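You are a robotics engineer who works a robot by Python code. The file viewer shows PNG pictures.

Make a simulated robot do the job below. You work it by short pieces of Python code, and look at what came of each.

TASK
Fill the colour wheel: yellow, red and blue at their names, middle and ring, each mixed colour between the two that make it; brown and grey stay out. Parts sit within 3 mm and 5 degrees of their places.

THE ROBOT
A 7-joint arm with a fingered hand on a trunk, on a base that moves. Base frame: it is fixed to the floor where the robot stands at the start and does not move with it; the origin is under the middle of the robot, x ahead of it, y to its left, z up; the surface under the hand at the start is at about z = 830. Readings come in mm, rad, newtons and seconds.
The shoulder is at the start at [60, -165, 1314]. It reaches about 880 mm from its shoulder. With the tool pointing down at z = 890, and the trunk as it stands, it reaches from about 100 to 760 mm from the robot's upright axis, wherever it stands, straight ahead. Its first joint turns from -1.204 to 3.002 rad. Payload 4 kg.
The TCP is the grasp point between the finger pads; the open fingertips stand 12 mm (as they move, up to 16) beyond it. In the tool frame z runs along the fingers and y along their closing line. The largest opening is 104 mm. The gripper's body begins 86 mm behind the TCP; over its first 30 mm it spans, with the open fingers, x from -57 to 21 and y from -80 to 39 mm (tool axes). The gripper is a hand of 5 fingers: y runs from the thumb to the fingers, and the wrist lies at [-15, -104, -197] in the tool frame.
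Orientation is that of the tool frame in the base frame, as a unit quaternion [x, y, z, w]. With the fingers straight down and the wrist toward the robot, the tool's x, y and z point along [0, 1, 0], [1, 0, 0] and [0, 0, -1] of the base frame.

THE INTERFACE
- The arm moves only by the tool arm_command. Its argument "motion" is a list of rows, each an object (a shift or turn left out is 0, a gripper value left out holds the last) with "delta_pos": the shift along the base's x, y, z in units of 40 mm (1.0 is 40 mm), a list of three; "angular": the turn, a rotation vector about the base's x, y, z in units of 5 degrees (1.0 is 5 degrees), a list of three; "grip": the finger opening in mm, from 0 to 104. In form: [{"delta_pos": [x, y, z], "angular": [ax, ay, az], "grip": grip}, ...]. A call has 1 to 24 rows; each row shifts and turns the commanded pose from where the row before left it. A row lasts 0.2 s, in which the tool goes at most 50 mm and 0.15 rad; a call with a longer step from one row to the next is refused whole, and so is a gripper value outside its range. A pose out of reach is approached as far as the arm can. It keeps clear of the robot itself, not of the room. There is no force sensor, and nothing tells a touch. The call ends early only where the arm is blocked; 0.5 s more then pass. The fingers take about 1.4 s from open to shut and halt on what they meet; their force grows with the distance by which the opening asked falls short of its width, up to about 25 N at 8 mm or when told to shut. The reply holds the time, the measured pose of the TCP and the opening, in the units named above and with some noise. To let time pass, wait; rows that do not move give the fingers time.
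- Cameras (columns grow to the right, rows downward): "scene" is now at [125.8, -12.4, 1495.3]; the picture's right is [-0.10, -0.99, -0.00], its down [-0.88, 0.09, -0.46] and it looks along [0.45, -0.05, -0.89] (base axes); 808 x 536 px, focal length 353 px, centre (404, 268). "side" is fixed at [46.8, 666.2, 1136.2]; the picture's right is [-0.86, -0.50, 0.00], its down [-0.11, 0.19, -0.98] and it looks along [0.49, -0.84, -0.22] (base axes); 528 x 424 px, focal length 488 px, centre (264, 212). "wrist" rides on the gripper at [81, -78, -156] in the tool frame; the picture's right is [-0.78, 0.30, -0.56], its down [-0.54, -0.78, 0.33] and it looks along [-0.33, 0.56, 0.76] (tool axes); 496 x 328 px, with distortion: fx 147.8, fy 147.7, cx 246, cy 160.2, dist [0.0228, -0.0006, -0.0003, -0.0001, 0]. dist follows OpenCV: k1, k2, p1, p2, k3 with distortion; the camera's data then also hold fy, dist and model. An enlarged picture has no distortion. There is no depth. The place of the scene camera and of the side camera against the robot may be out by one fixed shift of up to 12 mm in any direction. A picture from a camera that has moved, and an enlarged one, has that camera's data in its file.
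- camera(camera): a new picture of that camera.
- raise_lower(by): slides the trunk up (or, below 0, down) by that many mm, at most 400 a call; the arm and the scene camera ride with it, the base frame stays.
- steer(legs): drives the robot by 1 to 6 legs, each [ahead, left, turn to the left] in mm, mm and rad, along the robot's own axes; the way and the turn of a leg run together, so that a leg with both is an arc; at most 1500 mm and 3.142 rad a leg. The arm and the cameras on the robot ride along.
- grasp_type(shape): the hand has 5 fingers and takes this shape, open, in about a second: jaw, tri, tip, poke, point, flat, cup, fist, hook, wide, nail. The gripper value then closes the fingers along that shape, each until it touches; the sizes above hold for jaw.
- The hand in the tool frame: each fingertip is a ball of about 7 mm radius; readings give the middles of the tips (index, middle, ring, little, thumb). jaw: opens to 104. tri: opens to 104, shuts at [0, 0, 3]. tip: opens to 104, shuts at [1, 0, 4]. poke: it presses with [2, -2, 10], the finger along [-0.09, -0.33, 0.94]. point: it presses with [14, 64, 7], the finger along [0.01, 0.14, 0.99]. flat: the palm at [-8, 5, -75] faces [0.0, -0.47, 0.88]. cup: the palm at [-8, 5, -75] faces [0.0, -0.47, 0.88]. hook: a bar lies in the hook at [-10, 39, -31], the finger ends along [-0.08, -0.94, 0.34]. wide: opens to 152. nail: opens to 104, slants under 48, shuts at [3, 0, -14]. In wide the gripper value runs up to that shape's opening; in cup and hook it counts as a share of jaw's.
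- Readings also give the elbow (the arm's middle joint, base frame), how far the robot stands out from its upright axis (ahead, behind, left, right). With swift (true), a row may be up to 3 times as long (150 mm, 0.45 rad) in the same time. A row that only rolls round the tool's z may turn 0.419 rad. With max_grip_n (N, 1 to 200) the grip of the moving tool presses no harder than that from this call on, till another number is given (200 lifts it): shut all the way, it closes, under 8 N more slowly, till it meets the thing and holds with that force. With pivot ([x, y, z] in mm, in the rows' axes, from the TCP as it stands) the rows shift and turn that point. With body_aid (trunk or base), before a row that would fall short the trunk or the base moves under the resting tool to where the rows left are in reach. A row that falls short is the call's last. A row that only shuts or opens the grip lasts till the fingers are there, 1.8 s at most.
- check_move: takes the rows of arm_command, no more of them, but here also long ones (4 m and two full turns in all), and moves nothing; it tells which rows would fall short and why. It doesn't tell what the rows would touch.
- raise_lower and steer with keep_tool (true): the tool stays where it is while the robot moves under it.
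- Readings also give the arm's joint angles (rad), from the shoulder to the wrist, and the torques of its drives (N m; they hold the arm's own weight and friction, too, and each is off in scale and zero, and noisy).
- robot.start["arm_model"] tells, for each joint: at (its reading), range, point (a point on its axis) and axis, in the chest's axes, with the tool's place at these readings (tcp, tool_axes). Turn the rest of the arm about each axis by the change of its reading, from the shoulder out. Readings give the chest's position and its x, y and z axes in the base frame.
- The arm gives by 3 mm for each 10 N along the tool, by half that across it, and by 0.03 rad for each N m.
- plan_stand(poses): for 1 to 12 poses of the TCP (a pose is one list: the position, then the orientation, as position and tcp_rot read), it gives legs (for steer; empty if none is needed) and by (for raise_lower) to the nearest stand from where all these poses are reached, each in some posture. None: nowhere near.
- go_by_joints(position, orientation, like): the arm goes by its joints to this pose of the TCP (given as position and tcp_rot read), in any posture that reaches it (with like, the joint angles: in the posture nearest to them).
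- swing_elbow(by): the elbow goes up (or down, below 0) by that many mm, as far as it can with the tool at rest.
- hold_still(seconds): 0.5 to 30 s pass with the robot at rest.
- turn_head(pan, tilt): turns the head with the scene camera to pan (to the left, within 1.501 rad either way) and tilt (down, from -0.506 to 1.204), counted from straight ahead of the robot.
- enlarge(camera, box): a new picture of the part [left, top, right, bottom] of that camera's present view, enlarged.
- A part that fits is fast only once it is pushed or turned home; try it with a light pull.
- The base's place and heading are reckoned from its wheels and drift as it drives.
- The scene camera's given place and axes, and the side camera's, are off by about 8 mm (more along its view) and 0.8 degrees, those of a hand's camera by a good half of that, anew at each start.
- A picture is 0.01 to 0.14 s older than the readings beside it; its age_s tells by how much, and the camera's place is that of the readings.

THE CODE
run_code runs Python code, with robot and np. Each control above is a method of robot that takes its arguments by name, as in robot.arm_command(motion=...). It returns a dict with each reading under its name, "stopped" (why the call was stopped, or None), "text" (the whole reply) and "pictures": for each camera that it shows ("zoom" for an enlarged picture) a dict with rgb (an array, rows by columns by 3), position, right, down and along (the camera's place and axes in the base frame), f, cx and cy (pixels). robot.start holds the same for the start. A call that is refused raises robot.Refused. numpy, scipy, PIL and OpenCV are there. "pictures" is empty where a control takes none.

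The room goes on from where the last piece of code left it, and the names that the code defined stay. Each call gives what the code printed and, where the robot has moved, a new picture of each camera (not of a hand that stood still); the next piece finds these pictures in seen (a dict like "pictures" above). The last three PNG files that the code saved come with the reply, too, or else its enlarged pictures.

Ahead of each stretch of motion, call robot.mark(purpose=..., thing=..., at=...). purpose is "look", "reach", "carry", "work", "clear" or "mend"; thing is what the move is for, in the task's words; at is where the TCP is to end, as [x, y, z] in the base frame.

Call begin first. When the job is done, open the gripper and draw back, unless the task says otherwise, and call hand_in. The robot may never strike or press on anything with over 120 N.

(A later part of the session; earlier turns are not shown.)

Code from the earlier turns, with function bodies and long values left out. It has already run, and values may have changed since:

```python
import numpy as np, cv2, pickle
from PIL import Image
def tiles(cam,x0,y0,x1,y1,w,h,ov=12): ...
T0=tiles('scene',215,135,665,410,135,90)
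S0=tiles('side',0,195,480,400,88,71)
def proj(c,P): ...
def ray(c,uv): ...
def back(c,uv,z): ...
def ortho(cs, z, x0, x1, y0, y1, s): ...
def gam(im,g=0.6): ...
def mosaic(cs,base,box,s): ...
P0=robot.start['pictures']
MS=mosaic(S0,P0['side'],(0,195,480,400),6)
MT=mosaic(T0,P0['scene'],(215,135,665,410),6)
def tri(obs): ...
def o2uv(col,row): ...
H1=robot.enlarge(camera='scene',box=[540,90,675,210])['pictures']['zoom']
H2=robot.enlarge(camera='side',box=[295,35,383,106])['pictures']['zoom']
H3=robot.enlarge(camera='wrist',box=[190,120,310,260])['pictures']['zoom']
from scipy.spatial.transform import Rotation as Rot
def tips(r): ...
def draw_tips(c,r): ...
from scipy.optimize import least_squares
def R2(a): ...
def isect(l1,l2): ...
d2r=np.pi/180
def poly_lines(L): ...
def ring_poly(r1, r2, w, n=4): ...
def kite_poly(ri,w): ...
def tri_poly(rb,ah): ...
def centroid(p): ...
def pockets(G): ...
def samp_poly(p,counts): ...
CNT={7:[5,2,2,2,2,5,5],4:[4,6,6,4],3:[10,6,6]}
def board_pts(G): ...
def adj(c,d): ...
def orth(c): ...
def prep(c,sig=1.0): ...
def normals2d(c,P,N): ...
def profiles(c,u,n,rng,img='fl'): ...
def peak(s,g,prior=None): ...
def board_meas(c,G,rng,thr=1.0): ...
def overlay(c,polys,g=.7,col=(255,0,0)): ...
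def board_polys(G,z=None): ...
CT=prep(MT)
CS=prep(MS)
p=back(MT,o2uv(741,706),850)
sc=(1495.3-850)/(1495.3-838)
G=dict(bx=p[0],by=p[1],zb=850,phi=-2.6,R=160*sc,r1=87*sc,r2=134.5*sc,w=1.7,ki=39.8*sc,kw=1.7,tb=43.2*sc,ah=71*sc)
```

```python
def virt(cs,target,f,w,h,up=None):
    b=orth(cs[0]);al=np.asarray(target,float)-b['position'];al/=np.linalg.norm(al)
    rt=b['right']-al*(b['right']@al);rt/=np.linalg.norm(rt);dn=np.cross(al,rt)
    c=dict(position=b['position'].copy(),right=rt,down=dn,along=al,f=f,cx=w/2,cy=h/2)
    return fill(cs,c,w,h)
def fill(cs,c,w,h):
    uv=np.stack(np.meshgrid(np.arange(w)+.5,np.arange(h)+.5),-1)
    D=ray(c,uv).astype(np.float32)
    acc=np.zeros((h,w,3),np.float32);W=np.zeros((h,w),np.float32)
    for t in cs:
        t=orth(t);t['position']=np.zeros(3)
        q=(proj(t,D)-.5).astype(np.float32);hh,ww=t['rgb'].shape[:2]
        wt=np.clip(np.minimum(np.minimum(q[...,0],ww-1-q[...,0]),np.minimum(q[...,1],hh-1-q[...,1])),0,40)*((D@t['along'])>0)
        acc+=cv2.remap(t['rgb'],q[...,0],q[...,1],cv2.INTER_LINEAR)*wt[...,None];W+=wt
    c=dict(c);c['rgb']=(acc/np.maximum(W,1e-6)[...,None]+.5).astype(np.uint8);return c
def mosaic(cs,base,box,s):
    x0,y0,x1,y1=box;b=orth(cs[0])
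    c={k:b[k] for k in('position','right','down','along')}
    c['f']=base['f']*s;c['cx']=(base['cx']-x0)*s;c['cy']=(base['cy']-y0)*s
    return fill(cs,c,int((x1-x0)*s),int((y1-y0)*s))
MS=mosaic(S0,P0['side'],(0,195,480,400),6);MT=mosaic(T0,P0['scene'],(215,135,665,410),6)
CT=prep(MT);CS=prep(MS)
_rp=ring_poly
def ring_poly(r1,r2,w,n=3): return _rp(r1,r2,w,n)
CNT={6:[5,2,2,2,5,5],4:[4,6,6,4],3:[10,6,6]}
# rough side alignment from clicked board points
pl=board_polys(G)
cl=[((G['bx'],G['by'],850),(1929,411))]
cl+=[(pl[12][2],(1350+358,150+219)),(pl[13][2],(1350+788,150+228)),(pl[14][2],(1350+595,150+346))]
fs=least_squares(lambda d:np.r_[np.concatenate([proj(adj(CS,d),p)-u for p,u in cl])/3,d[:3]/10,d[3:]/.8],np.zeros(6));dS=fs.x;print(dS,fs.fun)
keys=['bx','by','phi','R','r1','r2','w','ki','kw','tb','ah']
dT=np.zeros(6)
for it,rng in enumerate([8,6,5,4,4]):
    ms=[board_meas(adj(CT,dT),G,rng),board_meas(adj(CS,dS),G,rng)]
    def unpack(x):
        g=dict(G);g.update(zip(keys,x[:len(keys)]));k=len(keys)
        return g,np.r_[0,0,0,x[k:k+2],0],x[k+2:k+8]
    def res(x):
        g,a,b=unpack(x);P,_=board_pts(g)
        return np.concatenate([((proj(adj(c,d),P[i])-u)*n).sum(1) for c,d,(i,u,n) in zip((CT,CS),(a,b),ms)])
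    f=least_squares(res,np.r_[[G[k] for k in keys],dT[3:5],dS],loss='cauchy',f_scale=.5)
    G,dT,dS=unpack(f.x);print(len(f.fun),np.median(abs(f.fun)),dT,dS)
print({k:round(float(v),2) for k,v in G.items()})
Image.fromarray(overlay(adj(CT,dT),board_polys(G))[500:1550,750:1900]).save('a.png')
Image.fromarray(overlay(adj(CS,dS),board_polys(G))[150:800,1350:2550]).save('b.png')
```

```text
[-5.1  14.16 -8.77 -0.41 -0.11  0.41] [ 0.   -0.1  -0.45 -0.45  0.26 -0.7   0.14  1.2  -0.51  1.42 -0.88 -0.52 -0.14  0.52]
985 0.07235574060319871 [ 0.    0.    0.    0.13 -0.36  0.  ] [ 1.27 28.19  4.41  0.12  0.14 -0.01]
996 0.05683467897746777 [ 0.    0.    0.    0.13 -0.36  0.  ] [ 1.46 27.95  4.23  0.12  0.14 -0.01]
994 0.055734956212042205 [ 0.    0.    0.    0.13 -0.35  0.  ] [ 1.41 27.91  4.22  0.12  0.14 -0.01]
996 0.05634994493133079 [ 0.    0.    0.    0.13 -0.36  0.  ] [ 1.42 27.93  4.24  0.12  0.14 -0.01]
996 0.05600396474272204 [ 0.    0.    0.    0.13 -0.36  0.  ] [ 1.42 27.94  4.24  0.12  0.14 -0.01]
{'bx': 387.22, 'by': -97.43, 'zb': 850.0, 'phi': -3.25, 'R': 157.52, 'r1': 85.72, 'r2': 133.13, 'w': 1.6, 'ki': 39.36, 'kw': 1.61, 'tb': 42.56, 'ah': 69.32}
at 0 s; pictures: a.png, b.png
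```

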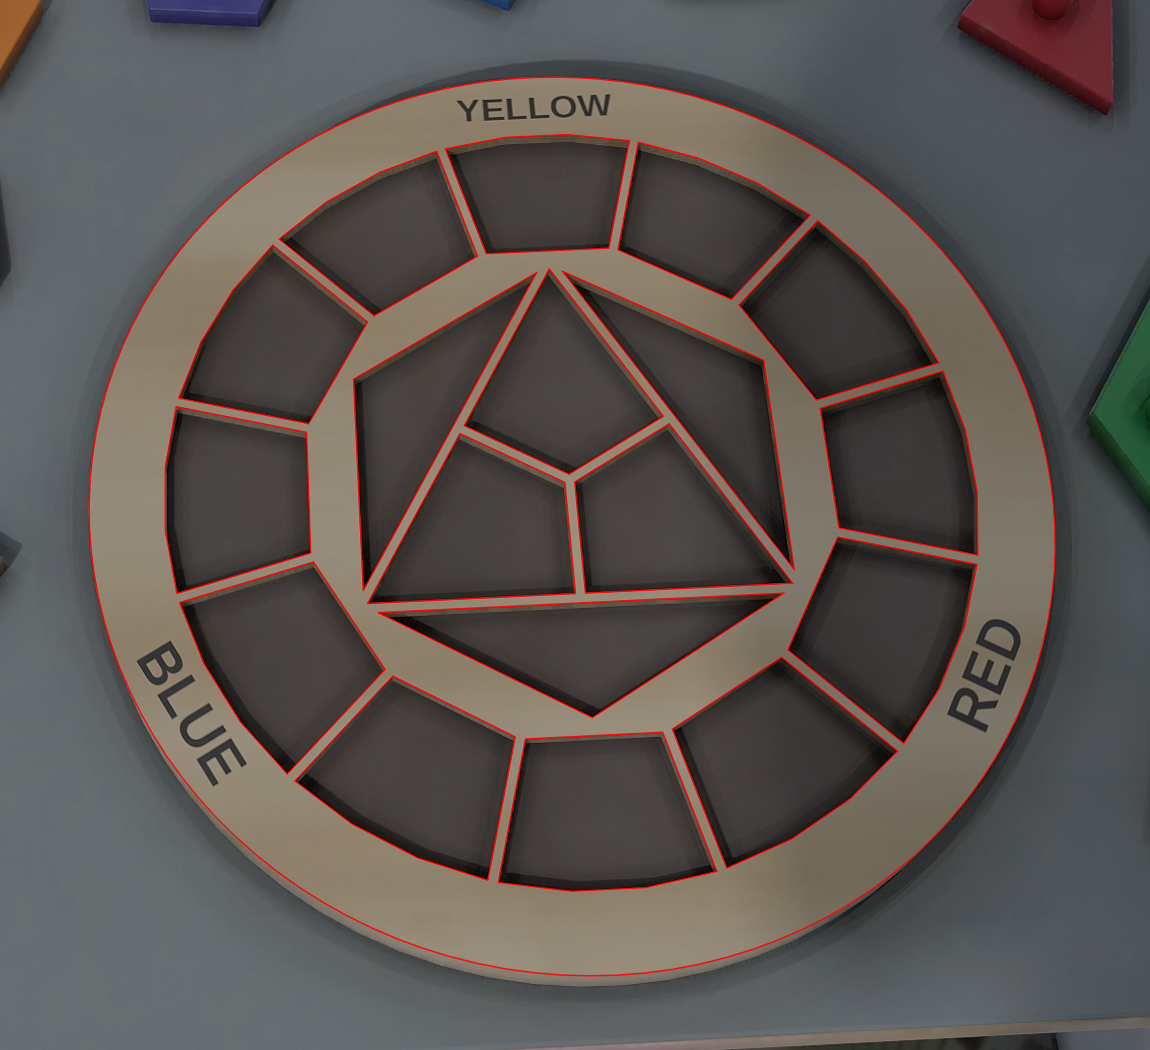

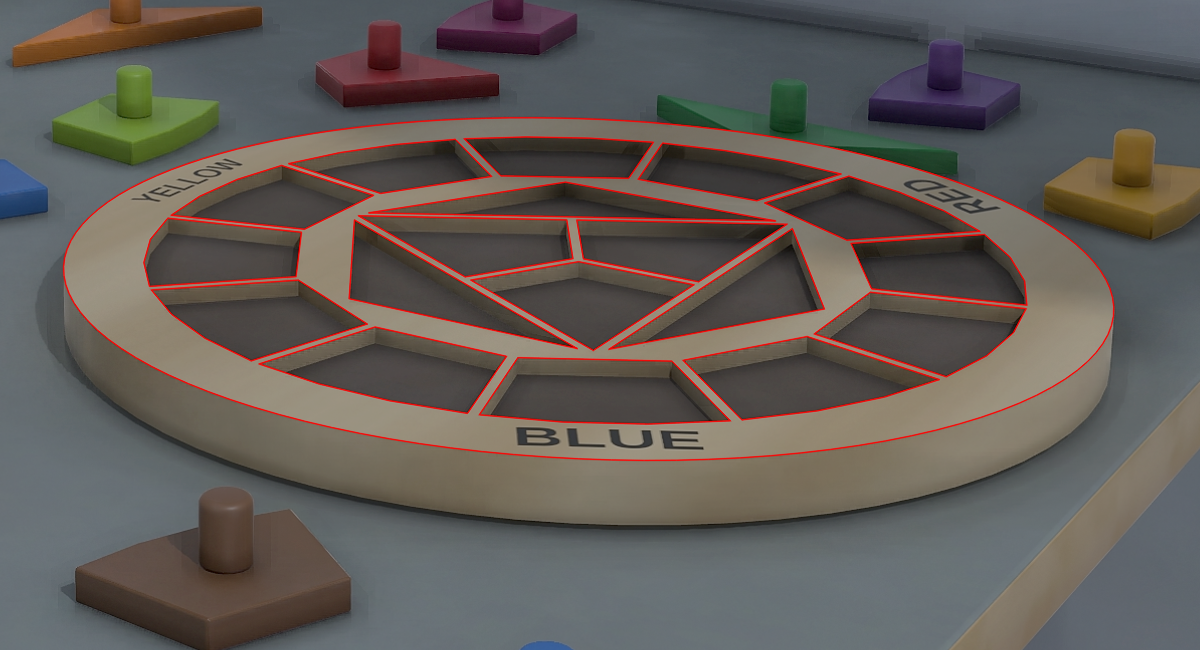

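```python
cT=adj(CT,dT);cS=adj(CS,dS)
# name: type, pocket index, ortho knob-base (col,row), heading
PC={'yellow':('r',0,(144,98),174),'yellow-orange':('r',1,(1143,950),177),'orange':('r',2,(333,297),-13),'red-orange':('r',3,(306,481),20),
'red':('r',4,(137,321),-12),'red-violet':('r',5,(1352,379),3),'violet':('r',6,(1323,766),0),'blue-violet':('r',7,(530,256),-10),
'blue':('r',8,(215,927),-14),'blue-green':('r',9,(82,728),-35),'green':('r',10,(111,505),14),'yellow-green':('r',11,(937,268),180),
'yellow kite':('k',12,(863,75),23),'red kite':('k',13,(1155,364),-168),'blue kite':('k',14,(738,249),88),
'orange triangle':('t',15,(1178,108),-25),'violet triangle':('t',16,(376,90),168),'green triangle':('t',17,(1149,698),83),
'brown':('r',-1,(290,724),-25),'grey':('r',-1,(611,82),-10)}
PG=dict(r1=G['r1']+1.5,r2=G['r2']-1.5,w=3.1,ki=G['ki']-1.5,kw=3.1,tb=G['tb']+1.5,ah=G['ah']-1.5,zt=832.,th=8.,kr=7.,kh=18.,ur=110.,uk=32.,ut=55.)
def ppoly(t,g=None):
    g=g or PG
    if t=='r': return ring_poly(g['r1'],g['r2'],g['w'])-[g['ur'],0]
    if t=='k': return kite_poly(g['ki'],g['kw'])-[g['uk'],0]
    return tri_poly(g['tb'],g['ah'])-[g['ut'],0]
for t,k in zip('rkt',('ur','uk','ut')): PG[k]+=centroid(ppoly(t))[0]
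print(PG)
pose={}
for n,(t,k,o,a) in PC.items():
    p=back(cT,o2uv(*o),840);pose[n]=np.array([p[0],p[1],a-.6])
def six(n,g=None,p=None):
    p=pose[n] if p is None else p
    return np.array([p[0],p[1],(g or PG)['zt'],0,0,p[2]])
def RM(q): return (Rot.from_rotvec([q[3]*d2r,q[4]*d2r,0])*Rot.from_euler('z',q[5],degrees=True)).as_matrix()
def piece_pts(t,q,cpos,g=None,face=None):
    # silhouette samples: point, tangent, outward direction, kind
    g=g or PG;P,N=samp_poly(ppoly(t,g),[k*2 for k in CNT[len(ppoly(t,g))]]);M=RM(q);cl=(cpos-q[:3])@M
    if face is None: face=((cl[:2]-P)*N).sum(1)>0
    P3=np.c_[P,np.where(face,0,g['th'])];N3=np.c_[N,0*N[:,0]];T3=np.cross([0,0,1],N3)
    d=np.hypot(*cl[:2]);a0=np.arctan2(cl[1],cl[0]);K=[];KN=[];KT=[]
    for s in(-1,1):
        a=a0+s*np.arccos(g['kr']/d);nn=np.array([np.cos(a),np.sin(a),0])
        for h in np.linspace(3,14.5,6): K.append(nn*g['kr']+[0,0,g['th']+h]);KN.append(nn);KT.append([0,0,1])
    P3=np.vstack([P3,K]);N3=np.vstack([N3,KN]);T3=np.vstack([T3,KT])
    return P3@M.T+q[:3],T3@M.T,N3@M.T,face
def n2d(c,P,T,N):
    u=proj(c,P);t=proj(c,P+T*.1)-u;n=np.stack([t[:,1],-t[:,0]],1);n/=np.linalg.norm(n,axis=1)[:,None]
    return u,n*np.sign(((proj(c,P+N*.1)-u)*n).sum(1))[:,None]
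def piece_polys(t,q,g=None):
    g=g or PG;p=ppoly(t,g);M=RM(q);a=np.arange(24)*15*d2r;k=np.stack([np.cos(a),np.sin(a)],1)*g['kr']
    return [np.c_[x,np.full(len(x),z)]@M.T+q[:3] for x,z in((p,0),(p,g['th']),(k,g['th']),(k,g['th']+g['kh']))]
pl=sum([piece_polys(PC[n][0],six(n)) for n in PC],[])
Image.fromarray(overlay(cT,pl,col=(255,255,255))[100:1550,150:1650]).save('a.png')
Image.fromarray(overlay(cS,pl,col=(255,255,255))[100:1100,300:1900]).save('b.png')
```

```text
{'r1': np.float64(87.2249598011778), 'r2': np.float64(131.6292341484009), 'w': 3.1, 'ki': np.float64(37.858006715008536), 'kw': 3.1, 'tb': np.float64(44.05636410827762), 'ah': np.float64(67.82141935587644), 'zt': 832.0, 'th': 8.0, 'kr': 7.0, 'kh': 18.0, 'ur': np.float64(110.26277197331791), 'uk': np.float64(33.63642240274292), 'ut': np.float64(55.47538588681025)}
at 0 s; pictures: a.png, b.png
```

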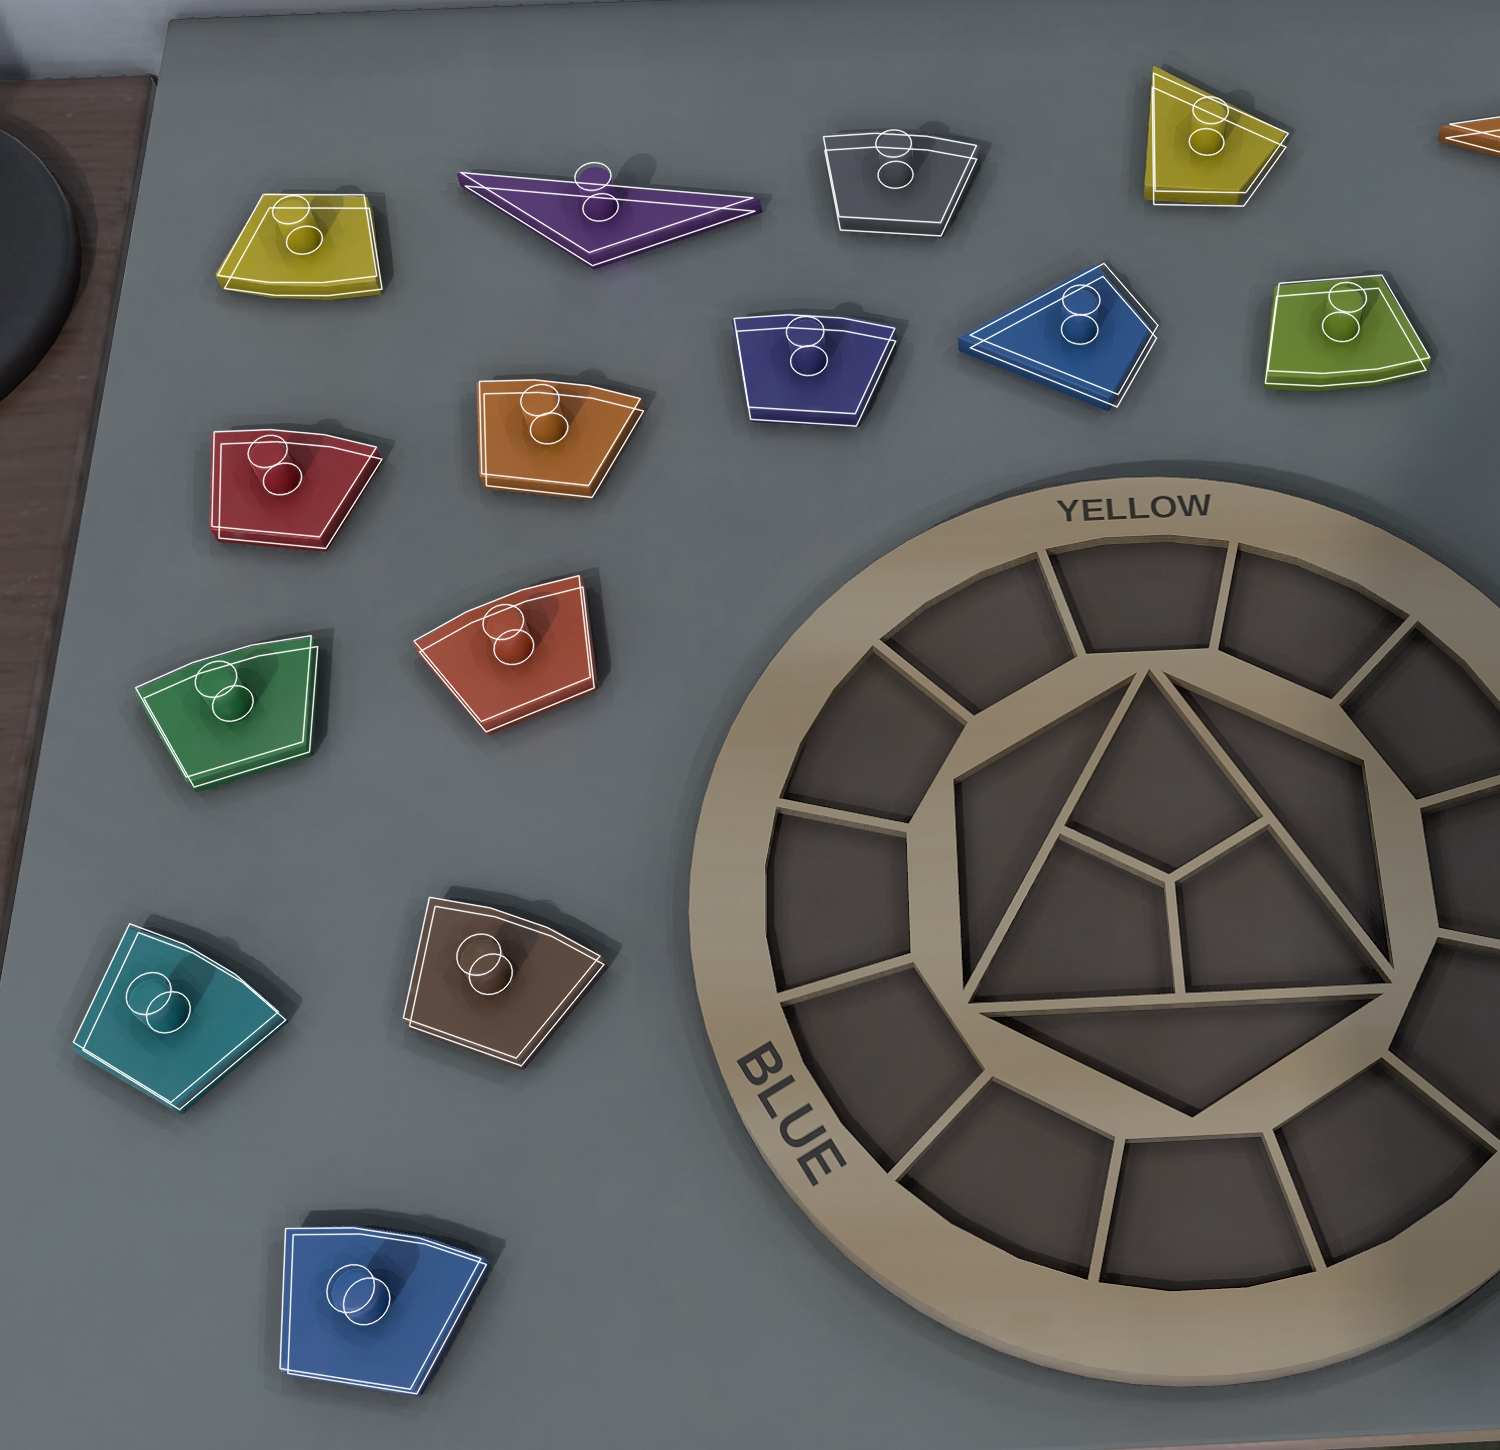

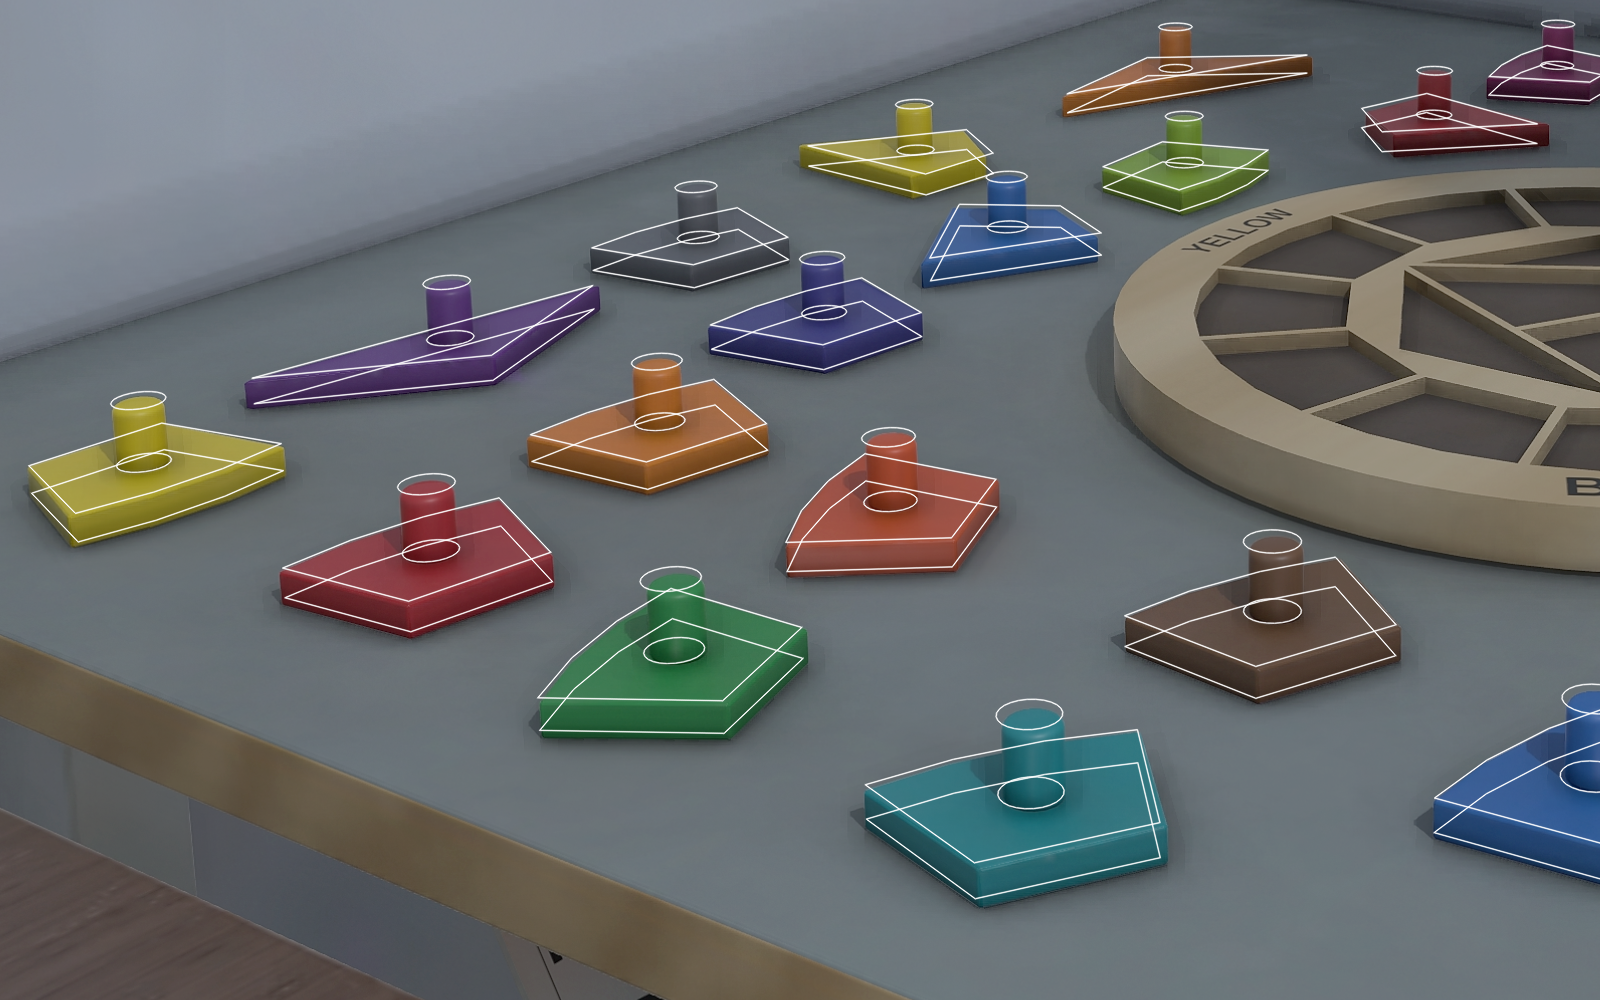

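```python
def pcol(c,q):
    a=np.arange(12)*30*d2r;P=np.c_[np.cos(a)*9.5,np.sin(a)*9.5,np.full(12,PG['th'])]@RM(q).T+q[:3]
    u=proj(c,P).astype(int);return np.median(c['fl'][u[:,1],u[:,0]],0)
COL={n:pcol(cT,six(n)) for n in PC}
def chrom(x): return x/(x.sum(-1,keepdims=True)+12)
def piece_meas(c,n,q,rng,g=None,thr=1.2):
    P,T,N,face=piece_pts(PC[n][0],q,c['position'],g);u,nn=n2d(c,P,T,N);s,pr=profiles(c,u,nn,rng+4)
    gr=np.linalg.norm(np.gradient(pr,axis=1),axis=2)*2
    col=chrom(COL[n]);dist=np.linalg.norm(chrom(pr)-col,axis=2);sat=np.linalg.norm(col-col.mean())
    if n!='grey':
        k=6;ins=np.roll(dist,k,1);outs=np.roll(dist,-k,1)
        gr=gr*np.clip((outs-ins)/(.35*sat),0,1)*(ins<.6*sat)
    s=s[8:-8];gr=gr[:,8:-8]
    d,st,ok=peak(s,gr,rng*.8);h,w=c['rgb'].shape[:2]
    ok&=(st>thr)&(u[:,0]>rng)&(u[:,1]>rng)&(u[:,0]<w-rng)&(u[:,1]<h-rng)
    return np.where(ok)[0],(u+nn*d[:,None])[ok],nn[ok],face
def piece_res(c,n,q,m,g=None):
    P=piece_pts(PC[n][0],q,c['position'],g,m[3])[0];return ((proj(c,P[m[0]])-m[1])*m[2]).sum(1)
pk=['r1','r2','w','ki','kw','tb','ah','zt','th','kr','ur','uk','ut']
names=[n for n in PC]
for it,rng in enumerate([10,8,5,4,3]):
    ms={n:[piece_meas(c,n,six(n),rng) for c in(cT,cS)] for n in names}
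    for n in names:
        f=least_squares(lambda p:np.concatenate([piece_res(c,n,six(n,p=p),m) for c,m in zip((cT,cS),ms[n])]),pose[n],loss='cauchy',f_scale=1 if it else 3);pose[n]=f.x
    if it in(1,2,3,4):
        import scipy.sparse as sp
        def res(x):
            g=dict(PG);g.update(zip(pk,x));ps=x[len(pk):].reshape(-1,3)
            return np.concatenate([piece_res(c,n,six(n,g,p),m,g) for n,p in zip(names,ps) for c,m in zip((cT,cS),ms[n])])
        cnt=[sum(len(m[0]) for m in ms[n]) for n in names];S=np.zeros((sum(cnt),len(pk)+60));S[:,:len(pk)]=1
        o=0
        for j,k in enumerate(cnt): S[o:o+k,len(pk)+3*j:len(pk)+3*j+3]=1;o+=k
        f=least_squares(res,np.r_[[PG[k] for k in pk],np.concatenate([pose[n] for n in names])],loss='cauchy',f_scale=.6,jac_sparsity=S,max_nfev=12,x_scale='jac')
        PG.update(zip(pk,map(float,f.x)));
        for n,p in zip(names,f.x[len(pk):].reshape(-1,3)): pose[n]=p
        print(len(f.fun),np.median(abs(f.fun)),{k:round(PG[k],2) for k in pk})
for n in names: print(n,pose[n],COL[n],[len(m[0]) for m in ms[n]])
for t in 'rkt': print(t,centroid(ppoly(t)),ppoly(t).round(1).tolist())
pl=sum([piece_polys(PC[n][0],six(n)) for n in PC],[])
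Image.fromarray(overlay(cT,pl,col=(255,255,255))[100:1450,1000:2500]).save('a.png')
Image.fromarray(overlay(cS,pl,col=(255,255,255))[100:1100,300:1900]).save('b.png')
```

```text
1924 0.5342836461963214 {'r1': 86.65, 'r2': 132.42, 'w': 2.77, 'ki': 38.37, 'kw': 2.72, 'tb': 43.61, 'ah': 68.84, 'zt': 831.31, 'th': 8.23, 'kr': 6.58, 'ur': 110.17, 'uk': 33.42, 'ut': 55.41}
1856 0.2909734576142993 {'r1': 86.74, 'r2': 132.48, 'w': 2.5, 'ki': 38.58, 'kw': 2.47, 'tb': 43.42, 'ah': 68.95, 'zt': 830.88, 'th': 8.4, 'kr': 6.57, 'ur': 110.12, 'uk': 33.4, 'ut': 55.43}
1856 0.2461591146143109 {'r1': 86.81, 'r2': 132.45, 'w': 2.52, 'ki': 38.59, 'kw': 2.51, 'tb': 43.41, 'ah': 68.89, 'zt': 830.75, 'th': 8.52, 'kr': 6.58, 'ur': 110.12, 'uk': 33.38, 'ut': 55.46}
1832 0.23818232090151564 {'r1': 86.83, 'r2': 132.42, 'w': 2.55, 'ki': 38.58, 'kw': 2.54, 'tb': 43.45, 'ah': 68.81, 'zt': 830.71, 'th': 8.58, 'kr': 6.58, 'ur': 110.13, 'uk': 33.36, 'ut': 55.47}
yellow [697.16 200.25 171.27] [103.49  91.47  12.02] [47, 51]
yellow-orange [ 268.09 -299.03  174.14] [61.82 41.09  8.74] [43, 50]
orange [596.29 105.74 -13.17] [99.75 48.83 15.29] [45, 52]
red-orange [503.55 118.14  20.12] [97.57 32.77 20.12] [47, 51]
red [584.01 204.05 -12.3 ] [78.79 16.95 20.18] [45, 51]
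red-violet [ 553.58 -403.16    1.02] [37.06 11.2  27.16] [42, 52]
violet [ 361.33 -388.35   -2.95] [21.49 11.85 35.87] [42, 51]
blue-violet [617.08   6.64  -9.31] [23.42 24.01 62.49] [43, 51]
blue [280.   163.42 -14.4 ] [20.21 42.84 84.65] [42, 43]
blue-green [379.05 230.82 -34.38] [13.98 58.12 64.8 ] [46, 46]
green [490.85 216.22  14.46] [20.42 61.02 31.05] [46, 48]
yellow-green [ 610.3  -196.63  180.87] [53.35 74.11 18.39] [46, 51]
yellow kite [ 710.3  -159.1    18.99] [95.59 84.78 12.18] [44, 37]
red kite [ 559.19 -306.12 -164.28] [49.01  9.95 13.25] [40, 40]
blue kite [620.05 -94.53  87.27] [15.6  39.76 81.6 ] [40, 37]
orange triangle [ 690.19 -316.99  -25.39] [76.14 35.22 11.59] [44, 54]
violet triangle [700.6   83.48 167.44] [39.34 19.8  59.76] [44, 53]
green triangle [ 393.14 -301.78   81.71] [11.77 40.37 21.04] [47, 31]
brown [381.28 126.17 -25.79] [44.23 30.55 23.96] [43, 52]
grey [704.79 -34.66 -11.58] [36.1  38.82 43.99] [43, 52]
r [ 0.35 -0.  ] [[-23.3, -20.6], [18.4, -31.8], [21.9, -10.7], [21.9, 10.7], [18.4, 31.8], [-23.3, 20.6]]
k [0.5 0. ] [[-30.4, -0.0], [-11.9, -32.1], [43.8, 0.0], [-11.9, 32.1]]
t [-0.02 -0.  ] [[-12.0, 62.4], [-12.0, -62.4], [24.0, 0.0]]
at 0 s; pictures: a.png, b.png
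```

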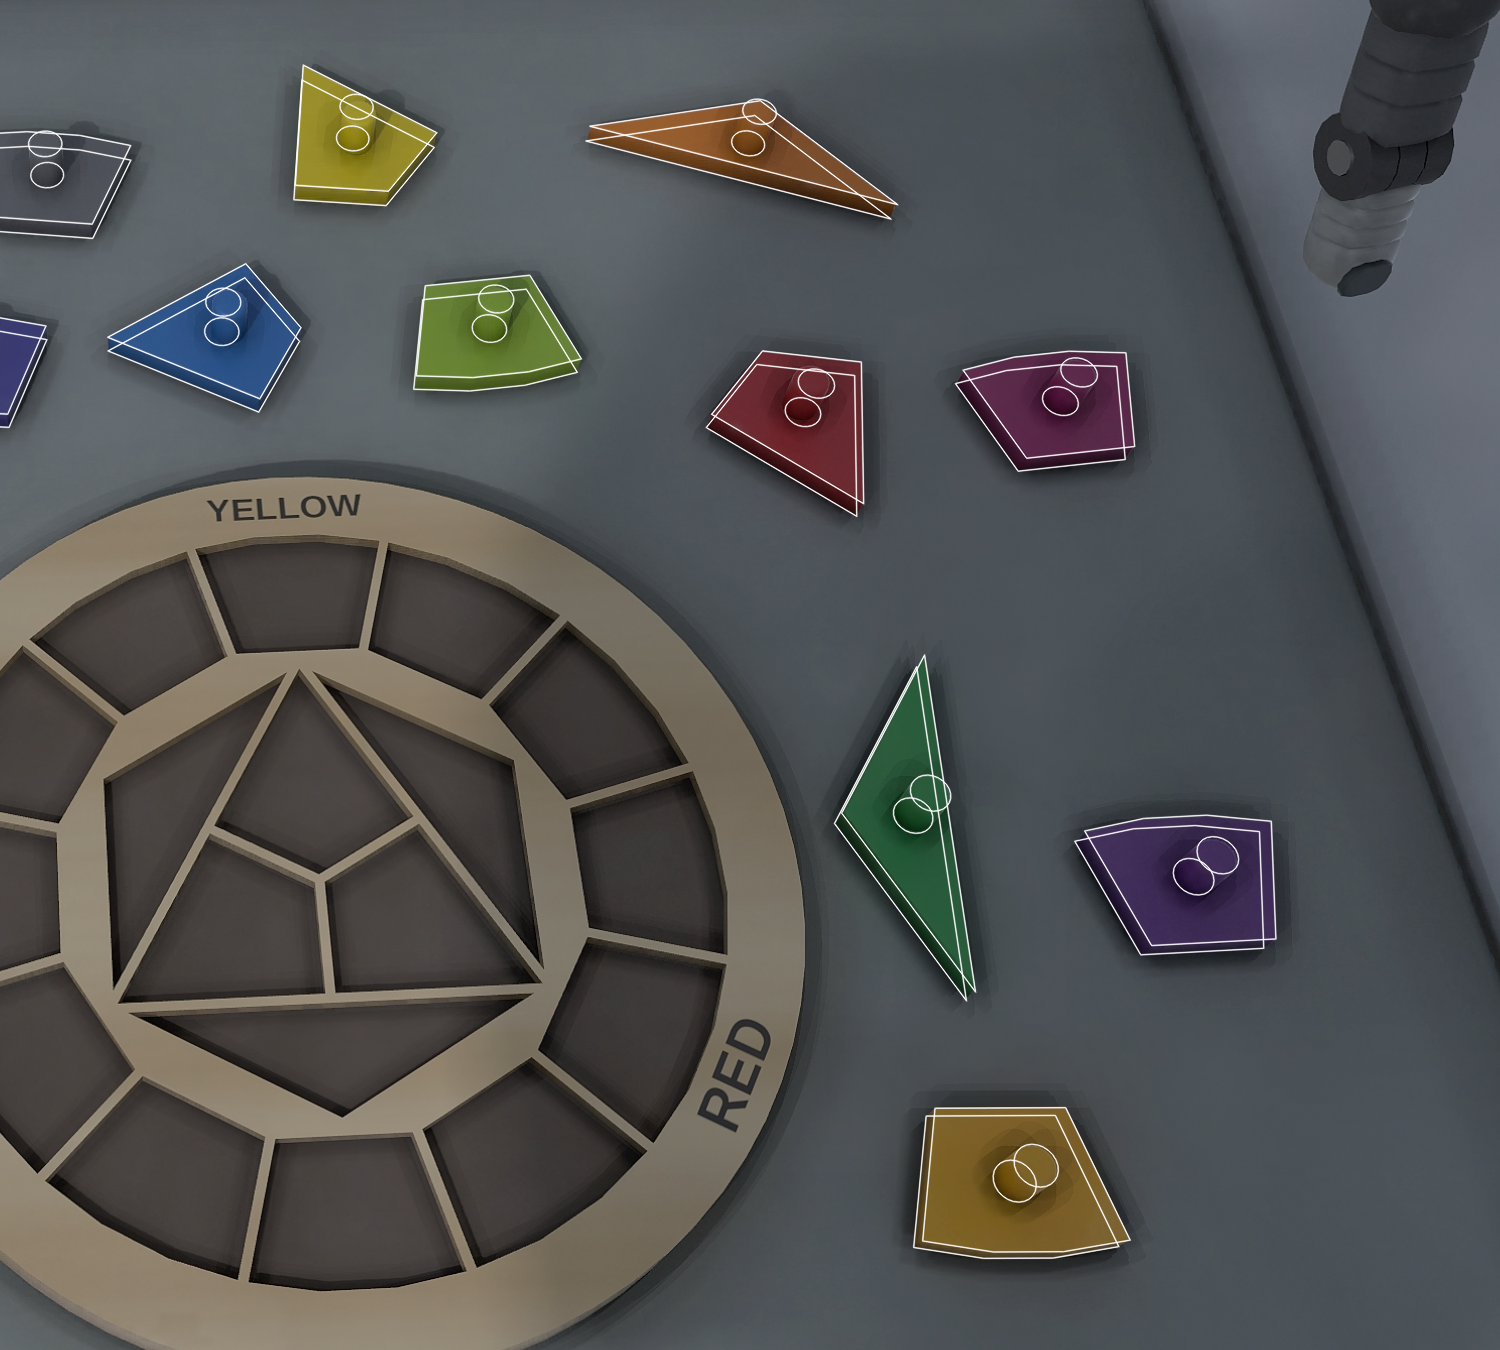

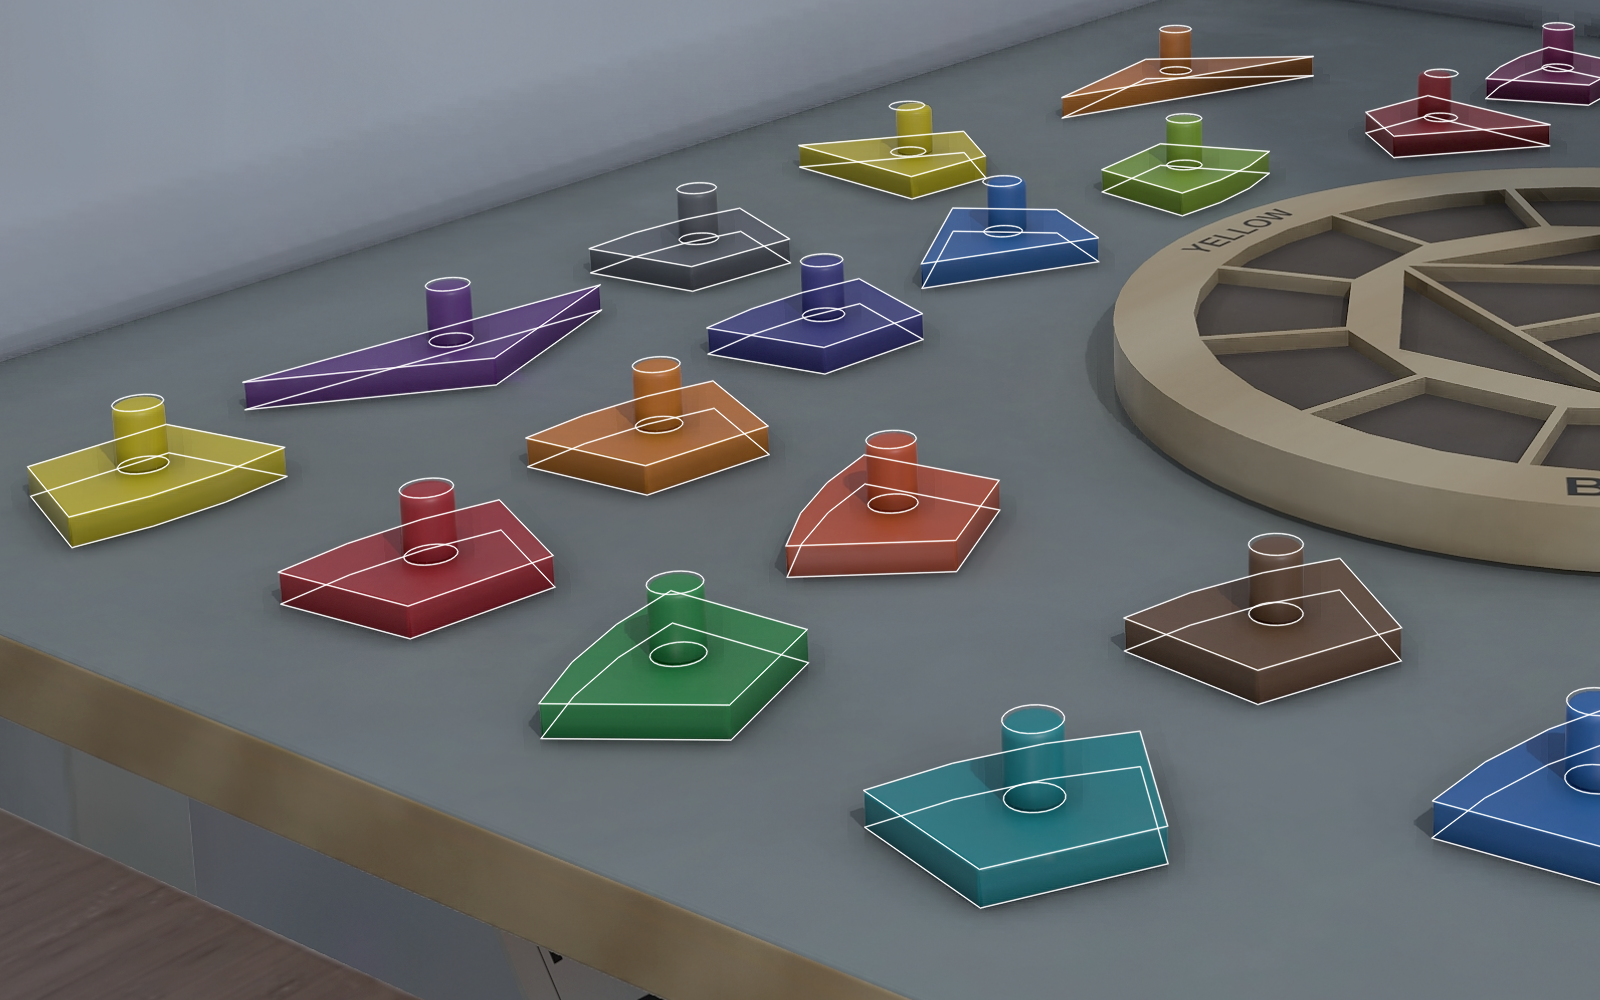

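```python
for n in names:
    if PC[n][0]=='k': pose[n][:2]+=R2(pose[n][2]*d2r)@[-2.3,0]
PG['uk']-=2.3
kn=[n for n in names if PC[n][0]=='k']
for rng in(4,3):
    ms={n:[piece_meas(c,n,six(n),rng) for c in(cT,cS)] for n in kn}
    def res(x):
        g=dict(PG);g['uk']=x[0]
        return np.concatenate([piece_res(c,n,six(n,g,p),m,g) for n,p in zip(kn,x[1:].reshape(-1,3)) for c,m in zip((cT,cS),ms[n])])
    f=least_squares(res,np.r_[PG['uk'],np.concatenate([pose[n] for n in kn])],loss='cauchy',f_scale=.6)
    PG['uk']=f.x[0]
    for n,p in zip(kn,f.x[1:].reshape(-1,3)): pose[n]=p
    print(f.x,np.median(abs(f.fun)))
W0=tiles('wrist',0,10,260,310,110,80,ov=14)
print([ (round(t['f']),t['rgb'].shape) for t in W0])
VW=prep(virt(W0,[450,-100,850],600,1100,1000))
d=np.zeros(6)
Image.fromarray(overlay(VW,board_polys(G))).save('a.png')
H1=robot.enlarge(camera='scene',box=[545,110,680,200])['pictures']['zoom']
H1=mosaic(tiles('scene',545,70,680,220,135,90),P0['scene'],(550,75,675,215),6)
H2=mosaic(tiles('side',295,35,383,110,88,71),P0['side'],(297,37,381,108),10)
Image.fromarray(draw_tips(adj(H1,dT),robot.start)).save('b.png')
Image.fromarray(draw_tips(adj(H2,dS),robot.start)).save('c.png')
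```

```text
[  30.73  707.76 -159.95   18.96  561.73 -305.4  -164.27  619.96  -97.12   87.4 ] 0.20022763577351815
[  30.71  707.75 -159.95   18.97  561.75 -305.4  -164.27  619.97  -97.15   87.41] 0.19741956899592372
[(612, (324, 496, 3)), (610, (324, 496, 3)), (617, (324, 496, 3)), (611, (324, 496, 3)), (604, (324, 496, 3)), (604, (324, 496, 3)), (610, (324, 496, 3)), (602, (324, 496, 3)), (600, (324, 496, 3)), (612, (324, 496, 3)), (605, (324, 496, 3)), (604, (324, 496, 3)), (611, (324, 496, 3)), (609, (324, 496, 3)), (616, (324, 496, 3))]
at 0 s; pictures: a.png, b.png, c.png
```

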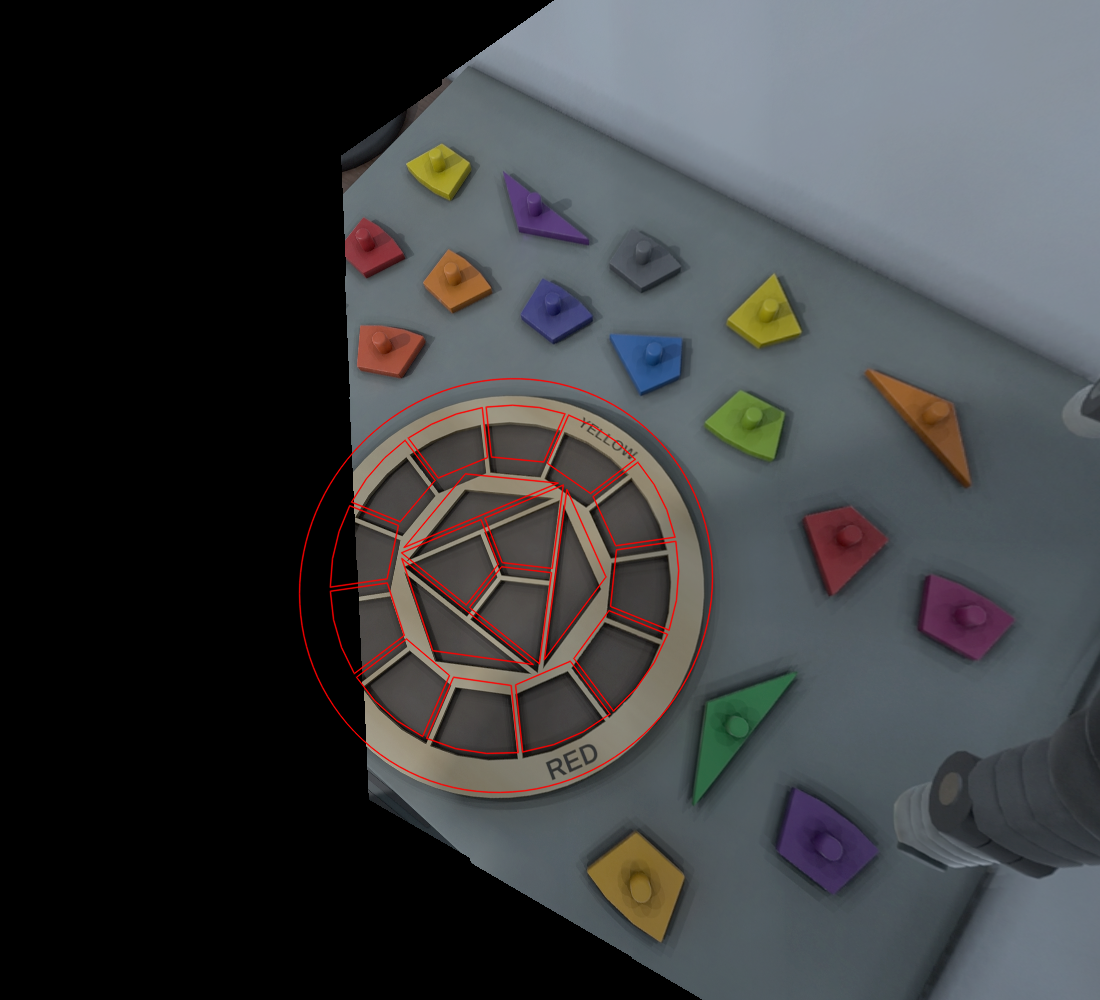

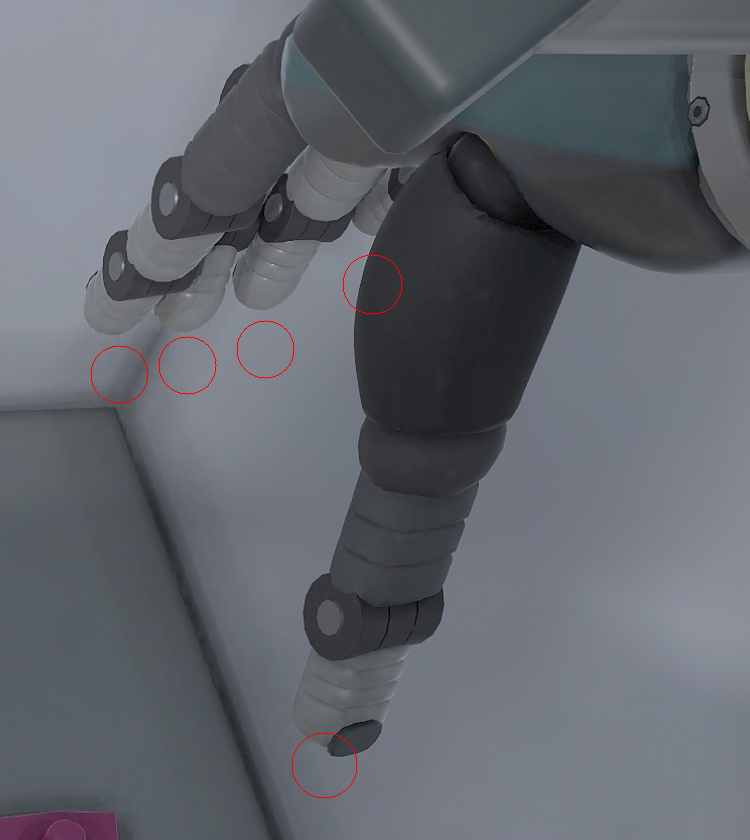

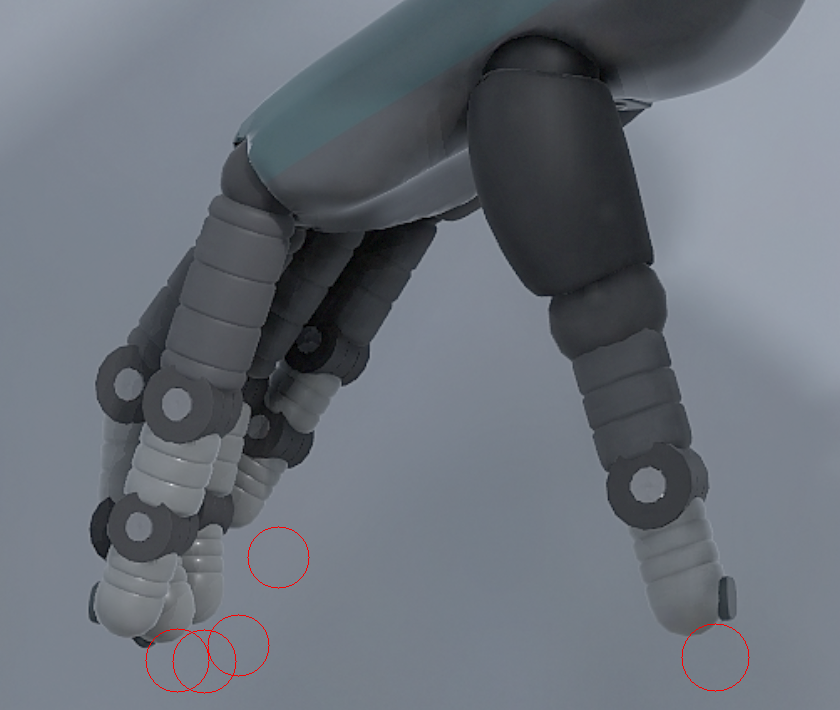

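```python
def fit_cam(c,d0,pcs,rngs=(10,6,4,3),board=True,prior=None):
    d=np.array(d0,float)
    for rng in rngs:
        cc=adj(c,d);mb=board_meas(cc,G,rng) if board else None;PB=board_pts(G)[0]
        mp=[]
        for n,q in pcs.items():
            if (q[:3]-cc['position'])@cc['along']<30: continue
            m=piece_meas(cc,n,q,rng)
            if len(m[0]): mp.append((piece_pts(PC[n][0],q,cc['position'],None,m[3])[0][m[0]],m[1],m[2]))
        if board: mp.append((PB[mb[0]],mb[1],mb[2]))
        P,U,N=[np.vstack([m[i] for m in mp]) for i in range(3)]
        f=least_squares(lambda d:np.r_[((proj(adj(c,d),P)-U)*N).sum(1),(d-d0)/np.array([20,20,20,3,3,3])*.3],d,loss='cauchy',f_scale=max(.5,rng/6));d=f.x
    return d,len(P),np.median(abs(f.fun))
cl=[((G['bx'],G['by'],850),(500,577))]+[(np.r_[pose[n][:2],856],u) for n,u in [('yellow',(436,153)),('red-violet',(972,614)),('yellow-orange',(640,889)),('yellow kite',(770,305))]]
dW=least_squares(lambda d:np.concatenate([proj(adj(VW,d),p)-u for p,u in cl]),np.zeros(6)).x;print(dW)
dW,nn,e=fit_cam(VW,dW,{n:six(n) for n in PC},(5,4,3));print(dW,nn,e)
tp=tips(robot.start)
a,b=adj(H1,dT),adj(H2,dS)
FT=[]
for i,u,v in[(0,(112,306),(128,604)),(1,(183,303),(162,611)),(4,(327,712),(686,600))]:
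    P,r=tri([(a,u),(b,v)]);print(P,tp[i],tp[i]-P,r[0]);FT.append((P,tp[i]))
# table frame -> robot frame
def sim(x,P): 
    o=np.array([400,-100,850.]);return (np.asarray(P)-o)@Rot.from_rotvec(x[3:6]*d2r).as_matrix().T*(1+x[6]/100)+o+x[:3]
def res(x):
    r=[(sim(x,p)-t)/1.5 for p,t in FT]
    for c,d,sp_,sr in((CT,dT,7,.5),(CS,dS,7,.5),(VW,dW,3,.35)):
        r.append((sim(x,c['position']+d[:3])-c['position'])/sp_);r.append((x[3:6]+d[3:])/sr)
    r.append(x[3:5]/.15)
    return np.concatenate(r)
f=least_squares(res,np.zeros(7));print(f.x,f.fun,np.sqrt(np.diag(np.linalg.inv(f.jac.T@f.jac))));SX=f.x
print(sim(SX,[G['bx'],G['by'],850]),sim(SX,[400,-100,PG['zt']]))
```

```text
[ 7.86  4.52 22.05 -0.57  0.2  -0.41]
[ 8.12  2.9  19.57 -0.24  0.17 -0.43] 1135 0.16978555272283363
[ 503.26 -281.01 1148.53] [ 493.1  -284.4  1136.83] [-10.17  -3.38 -11.71] [-0.2 -0.1 -0.1]
[ 503.53 -298.7  1147.27] [ 494.4 -301.4 1136.7] [ -9.14  -2.7  -10.57] [-0.1 -0.  -0. ]
[ 381.79 -286.45 1149.1 ] [ 376.3  -289.6  1137.88] [ -5.49  -3.15 -11.22] [-0.1 -0.  -0. ]
[-7.58 -6.85 -4.63  0.03  0.02  0.14 -2.16] [ 0.6   0.34  0.33 -0.06  0.14 -0.41 -0.76  0.06  0.02 -0.24 -1.4  -2.63  0.34 -0.67  0.28 -0.06  0.42 -0.87  0.31  0.32  0.25  0.57 -0.67  1.62 -0.58  0.55
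 -0.81  0.23  0.13] [1.23 1.37 1.86 0.12 0.12 0.2  0.52]
[ 379.91 -104.36  845.37] [ 392.41 -106.84  826.49]
at 0 s; pictures: none, as the robot has not moved
```

```python
c0=adj(orth(P0['scene']),dT)
for u in[(268,155),(569,142),(655,380),(226,403)]: print(sim(SX,back(c0,u,PG['zt'])))
def yawR(psi,tilt=None):
    R=Rot.from_euler('z',psi,degrees=True)*Rot.from_matrix(np.array([[0,1,0],[1,0,0],[0,0,-1.]]))
    return R
def row(p0,R0,p1,R1,grip=None):
    r=dict(delta_pos=list(map(float,(np.asarray(p1)-p0)/40)),angular=list(map(float,(R1*R0.inv()).as_rotvec()/d2r/5)))
    if grip is not None: r['grip']=float(grip)
    return r
st=robot.start;p0=np.array(st['position']);R0=Rot.from_quat(st['tcp_rot'])
r=robot.check_move(motion=[row(p0,R0,[610,-100,850],yawR(0))]);print(r)
r=robot.check_move(motion=[row(p0,R0,[680,190,850],yawR(0))]);print(r)
r=robot.check_move(motion=[row(p0,R0,[400,-100,870],yawR(0)),row(p0,yawR(0),p0,yawR(-120))]);print(r)
```

```text
[813.83 252.43 826.56]
[ 776.01 -506.26  826.11]
[ 191.59 -472.46  826.34]
[231.24 281.53 826.78]
{'stopped': None, 'text': 'every row is in reach\nfingertips at the last pose, as now bent (base frame): [[666.0, -93.0, 848.0], [667.0, -110.0, 847.0], [667.0, -127.0, 851.0], [665.0, -142.0, 870.0], [549.0, -99.0, 849.0]]', 'every row is in reach': '', 'fingertips at the last pose, as now bent (base frame)': [[666.0, -93.0, 848.0], [667.0, -110.0, 847.0], [667.0, -127.0, 851.0], [665.0, -142.0, 870.0], [549.0, -99.0, 849.0]], 'pictures': {}}
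{'stopped': None, 'text': 'would fall short: row 1 (row 1: joint 2 at its end (1 is at the shoulder); short by 13.0 mm and 0.0 rad; the last pose is in reach with the trunk moved by -50.0 mm; with body_aid the robot looks for a place from which the rows are in reach)\nfingertips at the last pose, as now bent (base frame): [[736.0, 197.0, 848.0], [737.0, 180.0, 847.0], [737.0, 163.0, 851.0], [735.0, 148.0, 870.0], [619.0, 191.0, 849.0]]', 'would fall short': 'row 1 (row 1: joint 2 at its end (1 is at the shoulder); short by 13.0 mm and 0.0 rad; the last pose is in reach with the trunk moved by -50.0 mm; with body_aid the robot looks for a place from which the rows are in reach)', 'fingertips at the last pose, as now bent (base frame)': [[736.0, 197.0, 848.0], [737.0, 180.0, 847.0], [737.0, 163.0, 851.0], [735.0, 148.0, 870.0], [619.0, 191.0, 849.0]], 'pictures': {}}
{'stopped': None, 'text': "would fall short: row 2 (row 2: the arm would meet the robot's body; short by 0.0 mm and 0.524 rad; another posture of the arm reaches the last pose; with body_aid the robot looks for a place from which the rows are in reach)\nfingertips at the last pose, as now bent (base frame): [[374.0, -152.0, 868.0], [359.0, -145.0, 867.0], [345.0, -136.0, 871.0], [333.0, -127.0, 890.0], [428.0, -48.0, 869.0]]", 'would fall short': "row 2 (row 2: the arm would meet the robot's body; short by 0.0 mm and 0.524 rad; another posture of the arm reaches the last pose; with body_aid the robot looks for a place from which the rows are in reach)", 'fingertips at the last pose, as now bent (base frame)': [[374.0, -152.0, 868.0], [359.0, -145.0, 867.0], [345.0, -136.0, 871.0], [333.0, -127.0, 890.0], [428.0, -48.0, 869.0]], 'pictures': {}}
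at 0 s; pictures: scene, wrist, side
```

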